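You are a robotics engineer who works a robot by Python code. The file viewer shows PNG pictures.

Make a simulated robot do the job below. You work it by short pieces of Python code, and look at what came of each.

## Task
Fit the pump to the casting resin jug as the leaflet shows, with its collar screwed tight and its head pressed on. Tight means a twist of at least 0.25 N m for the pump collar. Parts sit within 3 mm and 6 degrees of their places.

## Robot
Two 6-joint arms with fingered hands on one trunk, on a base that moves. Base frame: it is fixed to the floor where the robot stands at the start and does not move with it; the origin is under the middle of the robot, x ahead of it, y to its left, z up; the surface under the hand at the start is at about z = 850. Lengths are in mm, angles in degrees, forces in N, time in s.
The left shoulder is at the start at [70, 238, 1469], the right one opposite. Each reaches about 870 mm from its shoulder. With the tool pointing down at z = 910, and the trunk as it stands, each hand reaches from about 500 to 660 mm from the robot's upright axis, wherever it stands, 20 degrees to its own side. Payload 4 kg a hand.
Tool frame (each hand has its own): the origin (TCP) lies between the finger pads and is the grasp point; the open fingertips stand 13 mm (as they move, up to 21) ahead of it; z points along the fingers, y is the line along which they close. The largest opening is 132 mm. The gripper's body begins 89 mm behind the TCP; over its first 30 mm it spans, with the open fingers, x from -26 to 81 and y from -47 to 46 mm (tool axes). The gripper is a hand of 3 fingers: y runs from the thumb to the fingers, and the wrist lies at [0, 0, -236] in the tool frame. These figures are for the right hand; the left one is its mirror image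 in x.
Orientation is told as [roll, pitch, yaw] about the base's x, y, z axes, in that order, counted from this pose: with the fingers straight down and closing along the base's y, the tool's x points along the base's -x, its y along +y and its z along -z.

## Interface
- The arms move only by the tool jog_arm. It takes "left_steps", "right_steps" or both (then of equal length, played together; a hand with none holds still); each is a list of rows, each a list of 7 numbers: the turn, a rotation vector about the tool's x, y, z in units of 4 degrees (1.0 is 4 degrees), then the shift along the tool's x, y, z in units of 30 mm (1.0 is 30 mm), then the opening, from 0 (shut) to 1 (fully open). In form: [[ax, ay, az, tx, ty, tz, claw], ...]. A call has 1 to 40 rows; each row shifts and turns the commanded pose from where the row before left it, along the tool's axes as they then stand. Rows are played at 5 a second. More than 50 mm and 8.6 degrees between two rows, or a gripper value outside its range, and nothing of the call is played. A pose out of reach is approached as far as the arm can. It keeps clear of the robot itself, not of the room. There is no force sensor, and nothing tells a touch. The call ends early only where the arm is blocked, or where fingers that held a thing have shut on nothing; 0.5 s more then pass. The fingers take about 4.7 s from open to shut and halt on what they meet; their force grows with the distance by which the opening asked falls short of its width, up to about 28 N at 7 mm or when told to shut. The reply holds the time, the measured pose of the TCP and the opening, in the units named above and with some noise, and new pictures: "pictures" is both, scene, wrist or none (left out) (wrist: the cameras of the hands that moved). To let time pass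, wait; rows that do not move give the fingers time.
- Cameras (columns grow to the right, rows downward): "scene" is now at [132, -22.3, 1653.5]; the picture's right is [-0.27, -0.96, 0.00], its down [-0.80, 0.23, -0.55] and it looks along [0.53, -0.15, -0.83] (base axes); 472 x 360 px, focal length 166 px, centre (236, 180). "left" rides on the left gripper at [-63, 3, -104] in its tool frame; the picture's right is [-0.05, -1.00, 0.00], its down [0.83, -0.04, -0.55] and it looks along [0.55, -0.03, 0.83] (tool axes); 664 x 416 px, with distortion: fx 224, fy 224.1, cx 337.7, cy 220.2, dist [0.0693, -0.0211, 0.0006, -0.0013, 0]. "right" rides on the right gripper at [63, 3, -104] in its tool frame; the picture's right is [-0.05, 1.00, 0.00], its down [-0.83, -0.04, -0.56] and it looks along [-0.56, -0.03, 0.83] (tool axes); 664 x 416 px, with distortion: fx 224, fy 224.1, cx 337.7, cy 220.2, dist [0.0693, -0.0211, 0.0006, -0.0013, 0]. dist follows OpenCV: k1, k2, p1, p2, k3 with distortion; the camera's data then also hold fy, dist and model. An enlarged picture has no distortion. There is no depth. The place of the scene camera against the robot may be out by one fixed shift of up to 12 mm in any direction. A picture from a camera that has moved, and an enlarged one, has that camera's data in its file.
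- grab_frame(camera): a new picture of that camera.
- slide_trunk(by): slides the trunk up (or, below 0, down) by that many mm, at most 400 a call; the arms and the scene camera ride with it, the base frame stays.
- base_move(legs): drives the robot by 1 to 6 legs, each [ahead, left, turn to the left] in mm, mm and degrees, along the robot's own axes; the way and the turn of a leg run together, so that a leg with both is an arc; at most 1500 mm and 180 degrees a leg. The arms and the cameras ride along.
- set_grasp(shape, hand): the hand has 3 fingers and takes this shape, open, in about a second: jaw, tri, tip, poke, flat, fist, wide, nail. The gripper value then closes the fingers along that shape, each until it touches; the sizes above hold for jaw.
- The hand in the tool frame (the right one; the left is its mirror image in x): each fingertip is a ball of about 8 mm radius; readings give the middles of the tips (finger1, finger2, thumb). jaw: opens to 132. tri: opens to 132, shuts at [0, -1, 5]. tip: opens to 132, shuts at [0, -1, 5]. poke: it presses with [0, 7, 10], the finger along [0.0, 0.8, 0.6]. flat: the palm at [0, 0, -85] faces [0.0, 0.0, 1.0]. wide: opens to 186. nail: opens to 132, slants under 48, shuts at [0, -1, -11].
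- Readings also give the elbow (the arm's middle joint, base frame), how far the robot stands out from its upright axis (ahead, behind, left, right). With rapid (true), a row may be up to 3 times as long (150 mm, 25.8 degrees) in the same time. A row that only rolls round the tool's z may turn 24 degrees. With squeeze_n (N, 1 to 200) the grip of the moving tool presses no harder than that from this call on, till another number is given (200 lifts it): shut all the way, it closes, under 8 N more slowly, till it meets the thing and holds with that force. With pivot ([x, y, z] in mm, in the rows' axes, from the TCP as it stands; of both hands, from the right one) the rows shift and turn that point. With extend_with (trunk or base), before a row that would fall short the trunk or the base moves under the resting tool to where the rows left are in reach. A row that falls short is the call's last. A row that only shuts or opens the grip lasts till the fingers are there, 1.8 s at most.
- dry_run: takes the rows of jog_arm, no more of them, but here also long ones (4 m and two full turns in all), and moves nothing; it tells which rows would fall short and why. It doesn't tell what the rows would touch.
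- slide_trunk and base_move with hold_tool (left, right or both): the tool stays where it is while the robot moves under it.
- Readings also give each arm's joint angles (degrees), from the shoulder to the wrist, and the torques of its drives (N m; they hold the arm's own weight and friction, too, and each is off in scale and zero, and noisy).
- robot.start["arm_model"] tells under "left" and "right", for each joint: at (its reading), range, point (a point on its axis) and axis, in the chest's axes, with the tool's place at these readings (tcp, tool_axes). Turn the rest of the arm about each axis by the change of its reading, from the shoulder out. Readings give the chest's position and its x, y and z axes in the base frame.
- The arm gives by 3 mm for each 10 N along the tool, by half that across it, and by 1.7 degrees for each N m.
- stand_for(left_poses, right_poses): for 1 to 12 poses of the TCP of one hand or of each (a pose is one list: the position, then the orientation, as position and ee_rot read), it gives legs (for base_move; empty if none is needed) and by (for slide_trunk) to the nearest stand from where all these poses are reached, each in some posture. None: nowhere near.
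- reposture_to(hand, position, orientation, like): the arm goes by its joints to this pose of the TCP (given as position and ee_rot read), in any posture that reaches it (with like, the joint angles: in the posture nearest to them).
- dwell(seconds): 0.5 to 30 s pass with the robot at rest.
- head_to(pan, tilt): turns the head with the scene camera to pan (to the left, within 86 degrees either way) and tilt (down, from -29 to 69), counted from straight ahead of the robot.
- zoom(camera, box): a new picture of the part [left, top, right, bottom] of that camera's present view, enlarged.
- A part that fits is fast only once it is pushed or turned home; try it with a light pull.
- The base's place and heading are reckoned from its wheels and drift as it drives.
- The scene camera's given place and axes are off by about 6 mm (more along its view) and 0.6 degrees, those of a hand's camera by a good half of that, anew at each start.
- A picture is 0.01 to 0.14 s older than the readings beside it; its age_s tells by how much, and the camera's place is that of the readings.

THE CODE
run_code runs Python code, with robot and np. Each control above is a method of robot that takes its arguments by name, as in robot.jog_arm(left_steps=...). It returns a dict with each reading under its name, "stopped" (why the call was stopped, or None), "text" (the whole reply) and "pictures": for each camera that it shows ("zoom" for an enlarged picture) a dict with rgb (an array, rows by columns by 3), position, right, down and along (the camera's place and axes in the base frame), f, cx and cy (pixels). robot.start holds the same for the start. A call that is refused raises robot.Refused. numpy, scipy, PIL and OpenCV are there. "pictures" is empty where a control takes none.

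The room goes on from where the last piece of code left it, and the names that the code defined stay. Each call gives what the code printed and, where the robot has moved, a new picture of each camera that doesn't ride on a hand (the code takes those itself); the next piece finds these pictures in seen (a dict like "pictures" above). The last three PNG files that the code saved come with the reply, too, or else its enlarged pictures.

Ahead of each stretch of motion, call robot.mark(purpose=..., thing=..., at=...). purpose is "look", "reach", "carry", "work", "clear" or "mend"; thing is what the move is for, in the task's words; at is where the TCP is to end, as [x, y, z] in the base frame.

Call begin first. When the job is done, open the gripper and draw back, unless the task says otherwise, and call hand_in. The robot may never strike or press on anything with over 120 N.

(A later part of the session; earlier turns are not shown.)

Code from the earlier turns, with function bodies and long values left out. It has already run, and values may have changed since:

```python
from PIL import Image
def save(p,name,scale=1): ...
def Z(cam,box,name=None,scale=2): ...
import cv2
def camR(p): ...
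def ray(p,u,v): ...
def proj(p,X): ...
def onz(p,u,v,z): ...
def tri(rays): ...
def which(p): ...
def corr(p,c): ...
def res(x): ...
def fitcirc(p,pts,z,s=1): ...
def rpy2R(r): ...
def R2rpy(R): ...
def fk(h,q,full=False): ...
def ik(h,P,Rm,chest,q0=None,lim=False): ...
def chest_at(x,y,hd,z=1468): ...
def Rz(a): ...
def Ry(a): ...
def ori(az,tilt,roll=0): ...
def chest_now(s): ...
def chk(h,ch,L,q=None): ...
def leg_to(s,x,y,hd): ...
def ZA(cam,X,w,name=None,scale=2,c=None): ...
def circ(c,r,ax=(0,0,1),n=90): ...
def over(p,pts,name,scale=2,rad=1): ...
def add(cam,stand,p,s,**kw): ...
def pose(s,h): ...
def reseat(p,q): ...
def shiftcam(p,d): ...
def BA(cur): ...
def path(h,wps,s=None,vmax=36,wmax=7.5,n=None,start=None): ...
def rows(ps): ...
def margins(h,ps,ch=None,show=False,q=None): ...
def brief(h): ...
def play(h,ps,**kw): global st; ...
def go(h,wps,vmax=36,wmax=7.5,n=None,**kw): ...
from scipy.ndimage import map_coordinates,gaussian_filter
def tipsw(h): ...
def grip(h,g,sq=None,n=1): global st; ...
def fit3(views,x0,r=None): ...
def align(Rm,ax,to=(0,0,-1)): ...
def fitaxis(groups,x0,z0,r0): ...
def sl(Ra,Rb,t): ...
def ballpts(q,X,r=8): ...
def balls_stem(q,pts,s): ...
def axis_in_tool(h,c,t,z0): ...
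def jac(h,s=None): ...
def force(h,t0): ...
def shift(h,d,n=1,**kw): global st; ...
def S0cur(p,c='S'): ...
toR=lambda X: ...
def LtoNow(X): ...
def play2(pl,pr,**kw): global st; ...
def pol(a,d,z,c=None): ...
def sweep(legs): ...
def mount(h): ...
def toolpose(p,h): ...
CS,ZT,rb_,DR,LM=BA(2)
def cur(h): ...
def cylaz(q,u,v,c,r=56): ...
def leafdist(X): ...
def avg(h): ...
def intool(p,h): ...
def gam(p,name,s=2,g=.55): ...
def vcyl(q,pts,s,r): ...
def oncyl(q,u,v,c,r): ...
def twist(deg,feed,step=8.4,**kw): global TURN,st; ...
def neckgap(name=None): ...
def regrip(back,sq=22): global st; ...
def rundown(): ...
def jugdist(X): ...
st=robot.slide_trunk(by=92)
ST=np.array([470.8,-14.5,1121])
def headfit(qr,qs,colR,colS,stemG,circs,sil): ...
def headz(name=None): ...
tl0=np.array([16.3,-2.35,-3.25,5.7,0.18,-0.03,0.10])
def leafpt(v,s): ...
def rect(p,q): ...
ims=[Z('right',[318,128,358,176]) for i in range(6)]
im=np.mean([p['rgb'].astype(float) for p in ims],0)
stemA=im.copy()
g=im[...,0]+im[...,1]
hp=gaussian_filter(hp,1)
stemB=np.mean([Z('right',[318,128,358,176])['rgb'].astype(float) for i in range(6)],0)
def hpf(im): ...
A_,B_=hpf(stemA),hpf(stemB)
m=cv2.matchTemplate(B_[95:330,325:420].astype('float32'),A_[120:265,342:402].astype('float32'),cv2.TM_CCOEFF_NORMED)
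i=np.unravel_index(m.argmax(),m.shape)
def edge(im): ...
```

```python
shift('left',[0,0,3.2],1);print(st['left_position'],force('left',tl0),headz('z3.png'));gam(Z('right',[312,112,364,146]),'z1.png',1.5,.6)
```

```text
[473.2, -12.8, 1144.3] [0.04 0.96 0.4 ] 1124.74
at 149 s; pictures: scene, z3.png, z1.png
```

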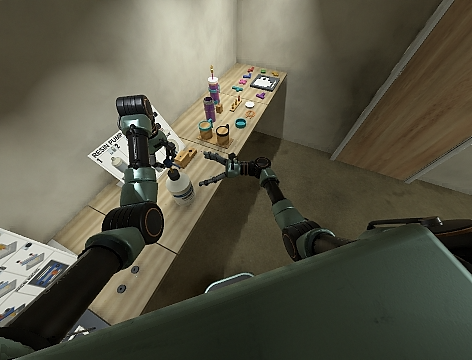

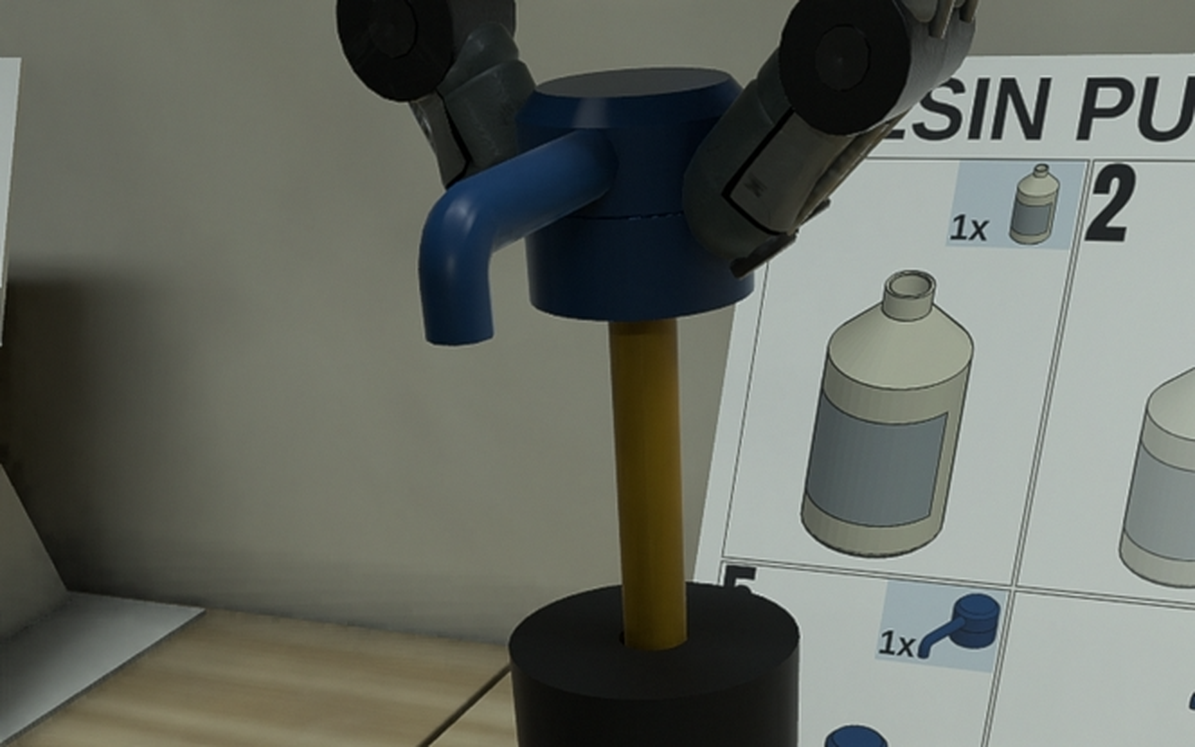

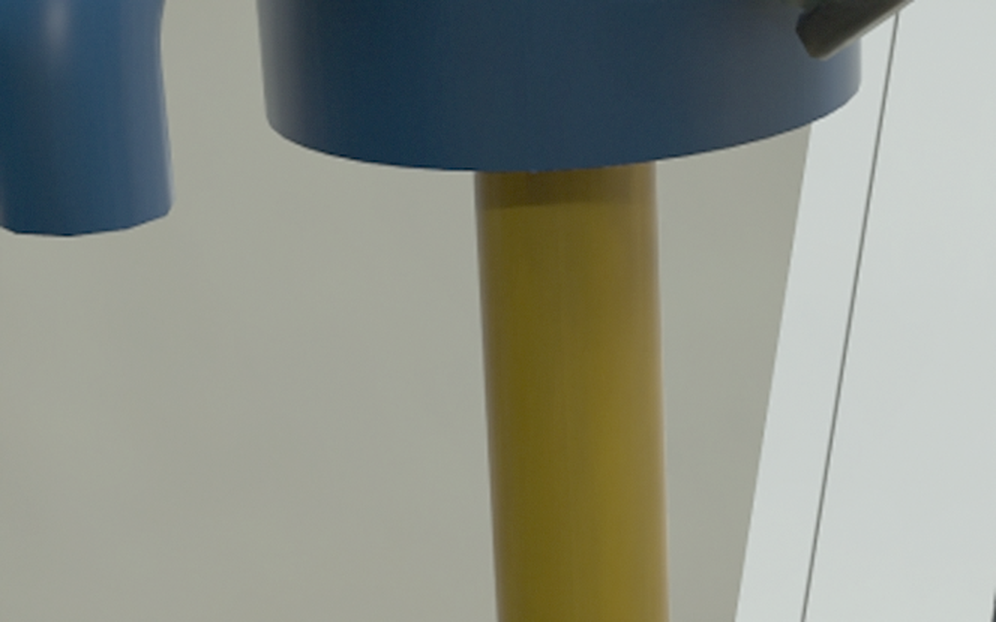

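```python
shift('left',[0,0,-20.5],5);F=force('left',tl0);zn=headz();print(st['left_position'],F,zn)
if zn<1107.9:
    robot.mark(purpose='clear',thing='pump head',at=[610,20,1175])
    grip('left',60);P,R=avg('left')
    pl=path('left',[(P+[42,-8,24],None,None),((610,20,1175),ori(165.5,0),None)],vmax=22,start=(P,R))
    dr=robot.dry_run(left_steps=rows(pl))['text'];print(dr,margins('left',pl))
    if dr.startswith('every'): play('left',pl)
print(headz());rf=ZA('right',[470,-14,1040],330,'z3.png',1.8);sf=ZA('scene',[465,-14,1020],76,'z2.png',2.5);lf=robot.grab_frame(camera='left')['pictures']['left']
```

```text
[472.0, -11.7, 1125.2] [0.2  0.36 4.73] 1107.16
None t 151.3 left [473.5, -11.7, 1123.8] [1.5, -0.2, 165.9] gap 59.4 
 tips [[-11.4, 37.7, 4.7], [12.1, 36.7, 5.0], [0.4, -39.2, 4.0]] 
 q [44.7, -14.0, 0.0, 66.3, -9.6, -110.2, -35.9] tq [16.72, -2.77, -3.29, 5.41, 0.19, 0.07, 0.1] chest [78.9, 476.4, 1473.0]
every row is in reach
left fingertips at the last pose, as now bent (base frame): [[589.0, -15.0, 1171.0], [613.0, -21.0, 1171.0], [620.0, 57.0, 1171.0]] [5.4, 5.5, 5.6, 5.8, 5.8, 5.5, 4.9, 4.1, 3.4, 2.9]
None t 154.0 left [610.8, 18.2, 1176.2] [0.2, -0.4, 165.4] gap 59.5 
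 tips [[-11.4, 37.7, 4.7], [12.1, 36.7, 5.0], [0.4, -39.2, 4.0]] 
 q [56.1, 1.9, 0.0, 56.7, 1.6, -112.8, -43.7] tq [17.93, 0.16, -3.29, 5.92, 0.15, -0.08, 0.15] chest [79.4, 476.4, 1472.3]
1107.42
at 154 s; pictures: scene, z3.png, z2.png
```

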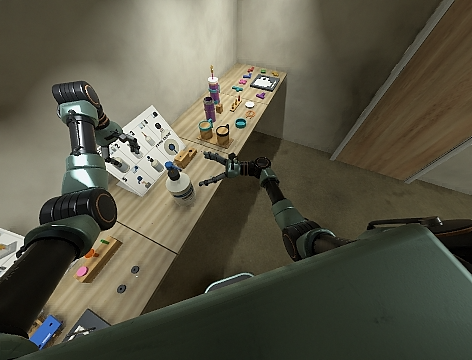

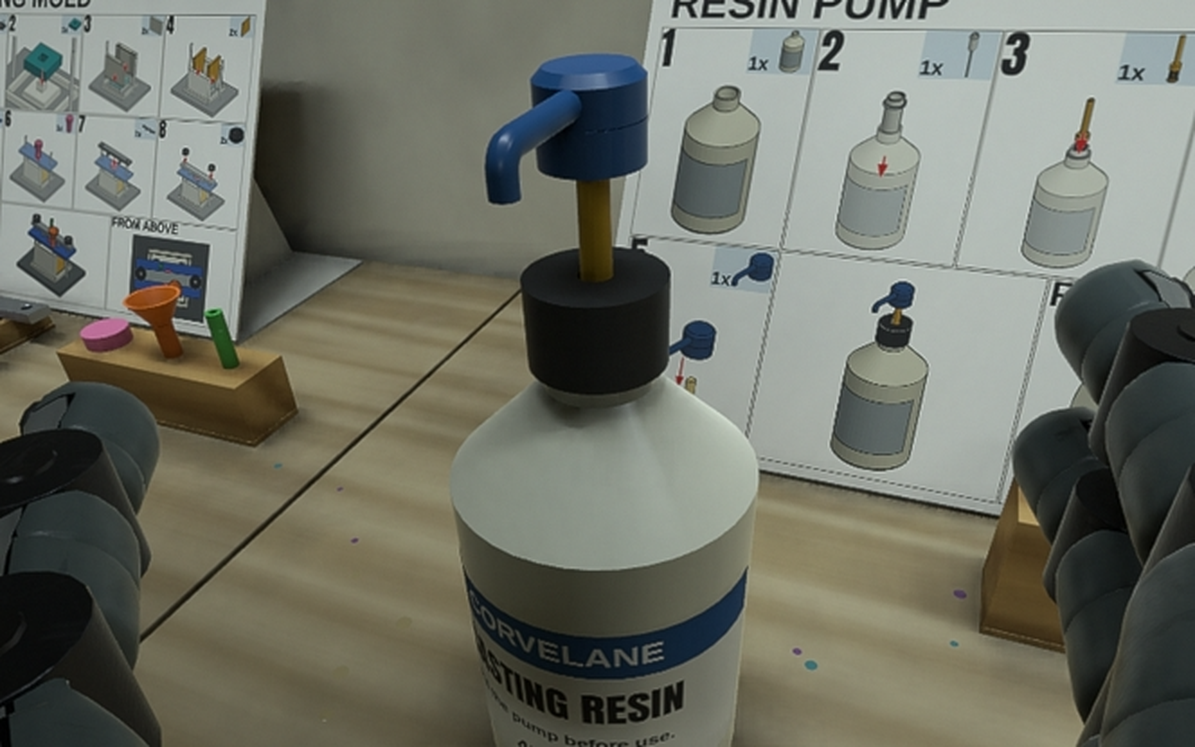

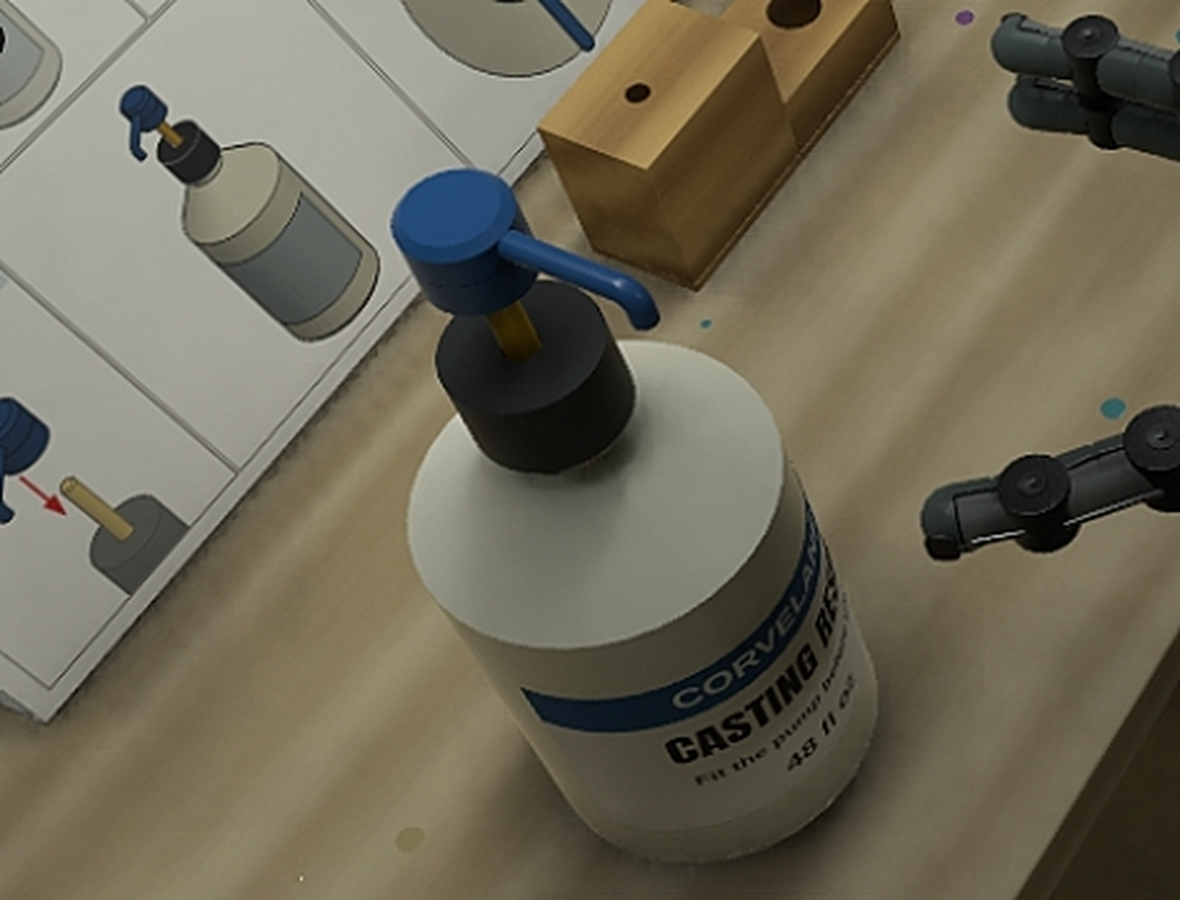

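```python
qs=corr(sf,CS['S']);qf=corr(rf,CS['R'])
jc=fitcirc(qs,[(407,520),(785,455),(555,649),(650,341),(450,612),(720,580)],1001,2.5);print('jug',jc)
print('label az',(cylaz(qs,789/2.5,768/2.5,jc)+cylaz(qs,856/2.5,684/2.5,jc))/2,'left edge',cylaz(qs,522/2.5,688/2.5,jc))
a=onz(qs,622/2.5,289/2.5,1126);b=onz(qs,515/2.5,247/2.5,1126);print('spout az',np.degrees(np.arctan2(*(a-b)[1::-1])))
top=tri([ray(qs,452/2.5,207/2.5),ray(qf,588/1.8,63/1.8)])[0];tip=tri([ray(qs,646/2.5,319/2.5),ray(qf,504/1.8,200/1.8)])[0];ct=tri([ray(qs,521/2.5,347/2.5),ray(qf,595.5/1.8,276/1.8)])[0]
print('spout az 2',np.degrees(np.arctan2(*(tip-top)[1::-1])),'head top',top,'collar top',ct)
```

```text
jug [468.45 -12.49  55.74]
label az 167.27095557575853 left edge 79.03026043189153
spout az 167.31937175316557
spout az 2 167.38385349254602 head top [ 468.64  -14.22 1133.46] collar top [ 469.67  -13.67 1072.57]
at 154 s; pictures: none, as the robot has not moved
```

Request:
hand_in()

```text
Handed in.
```

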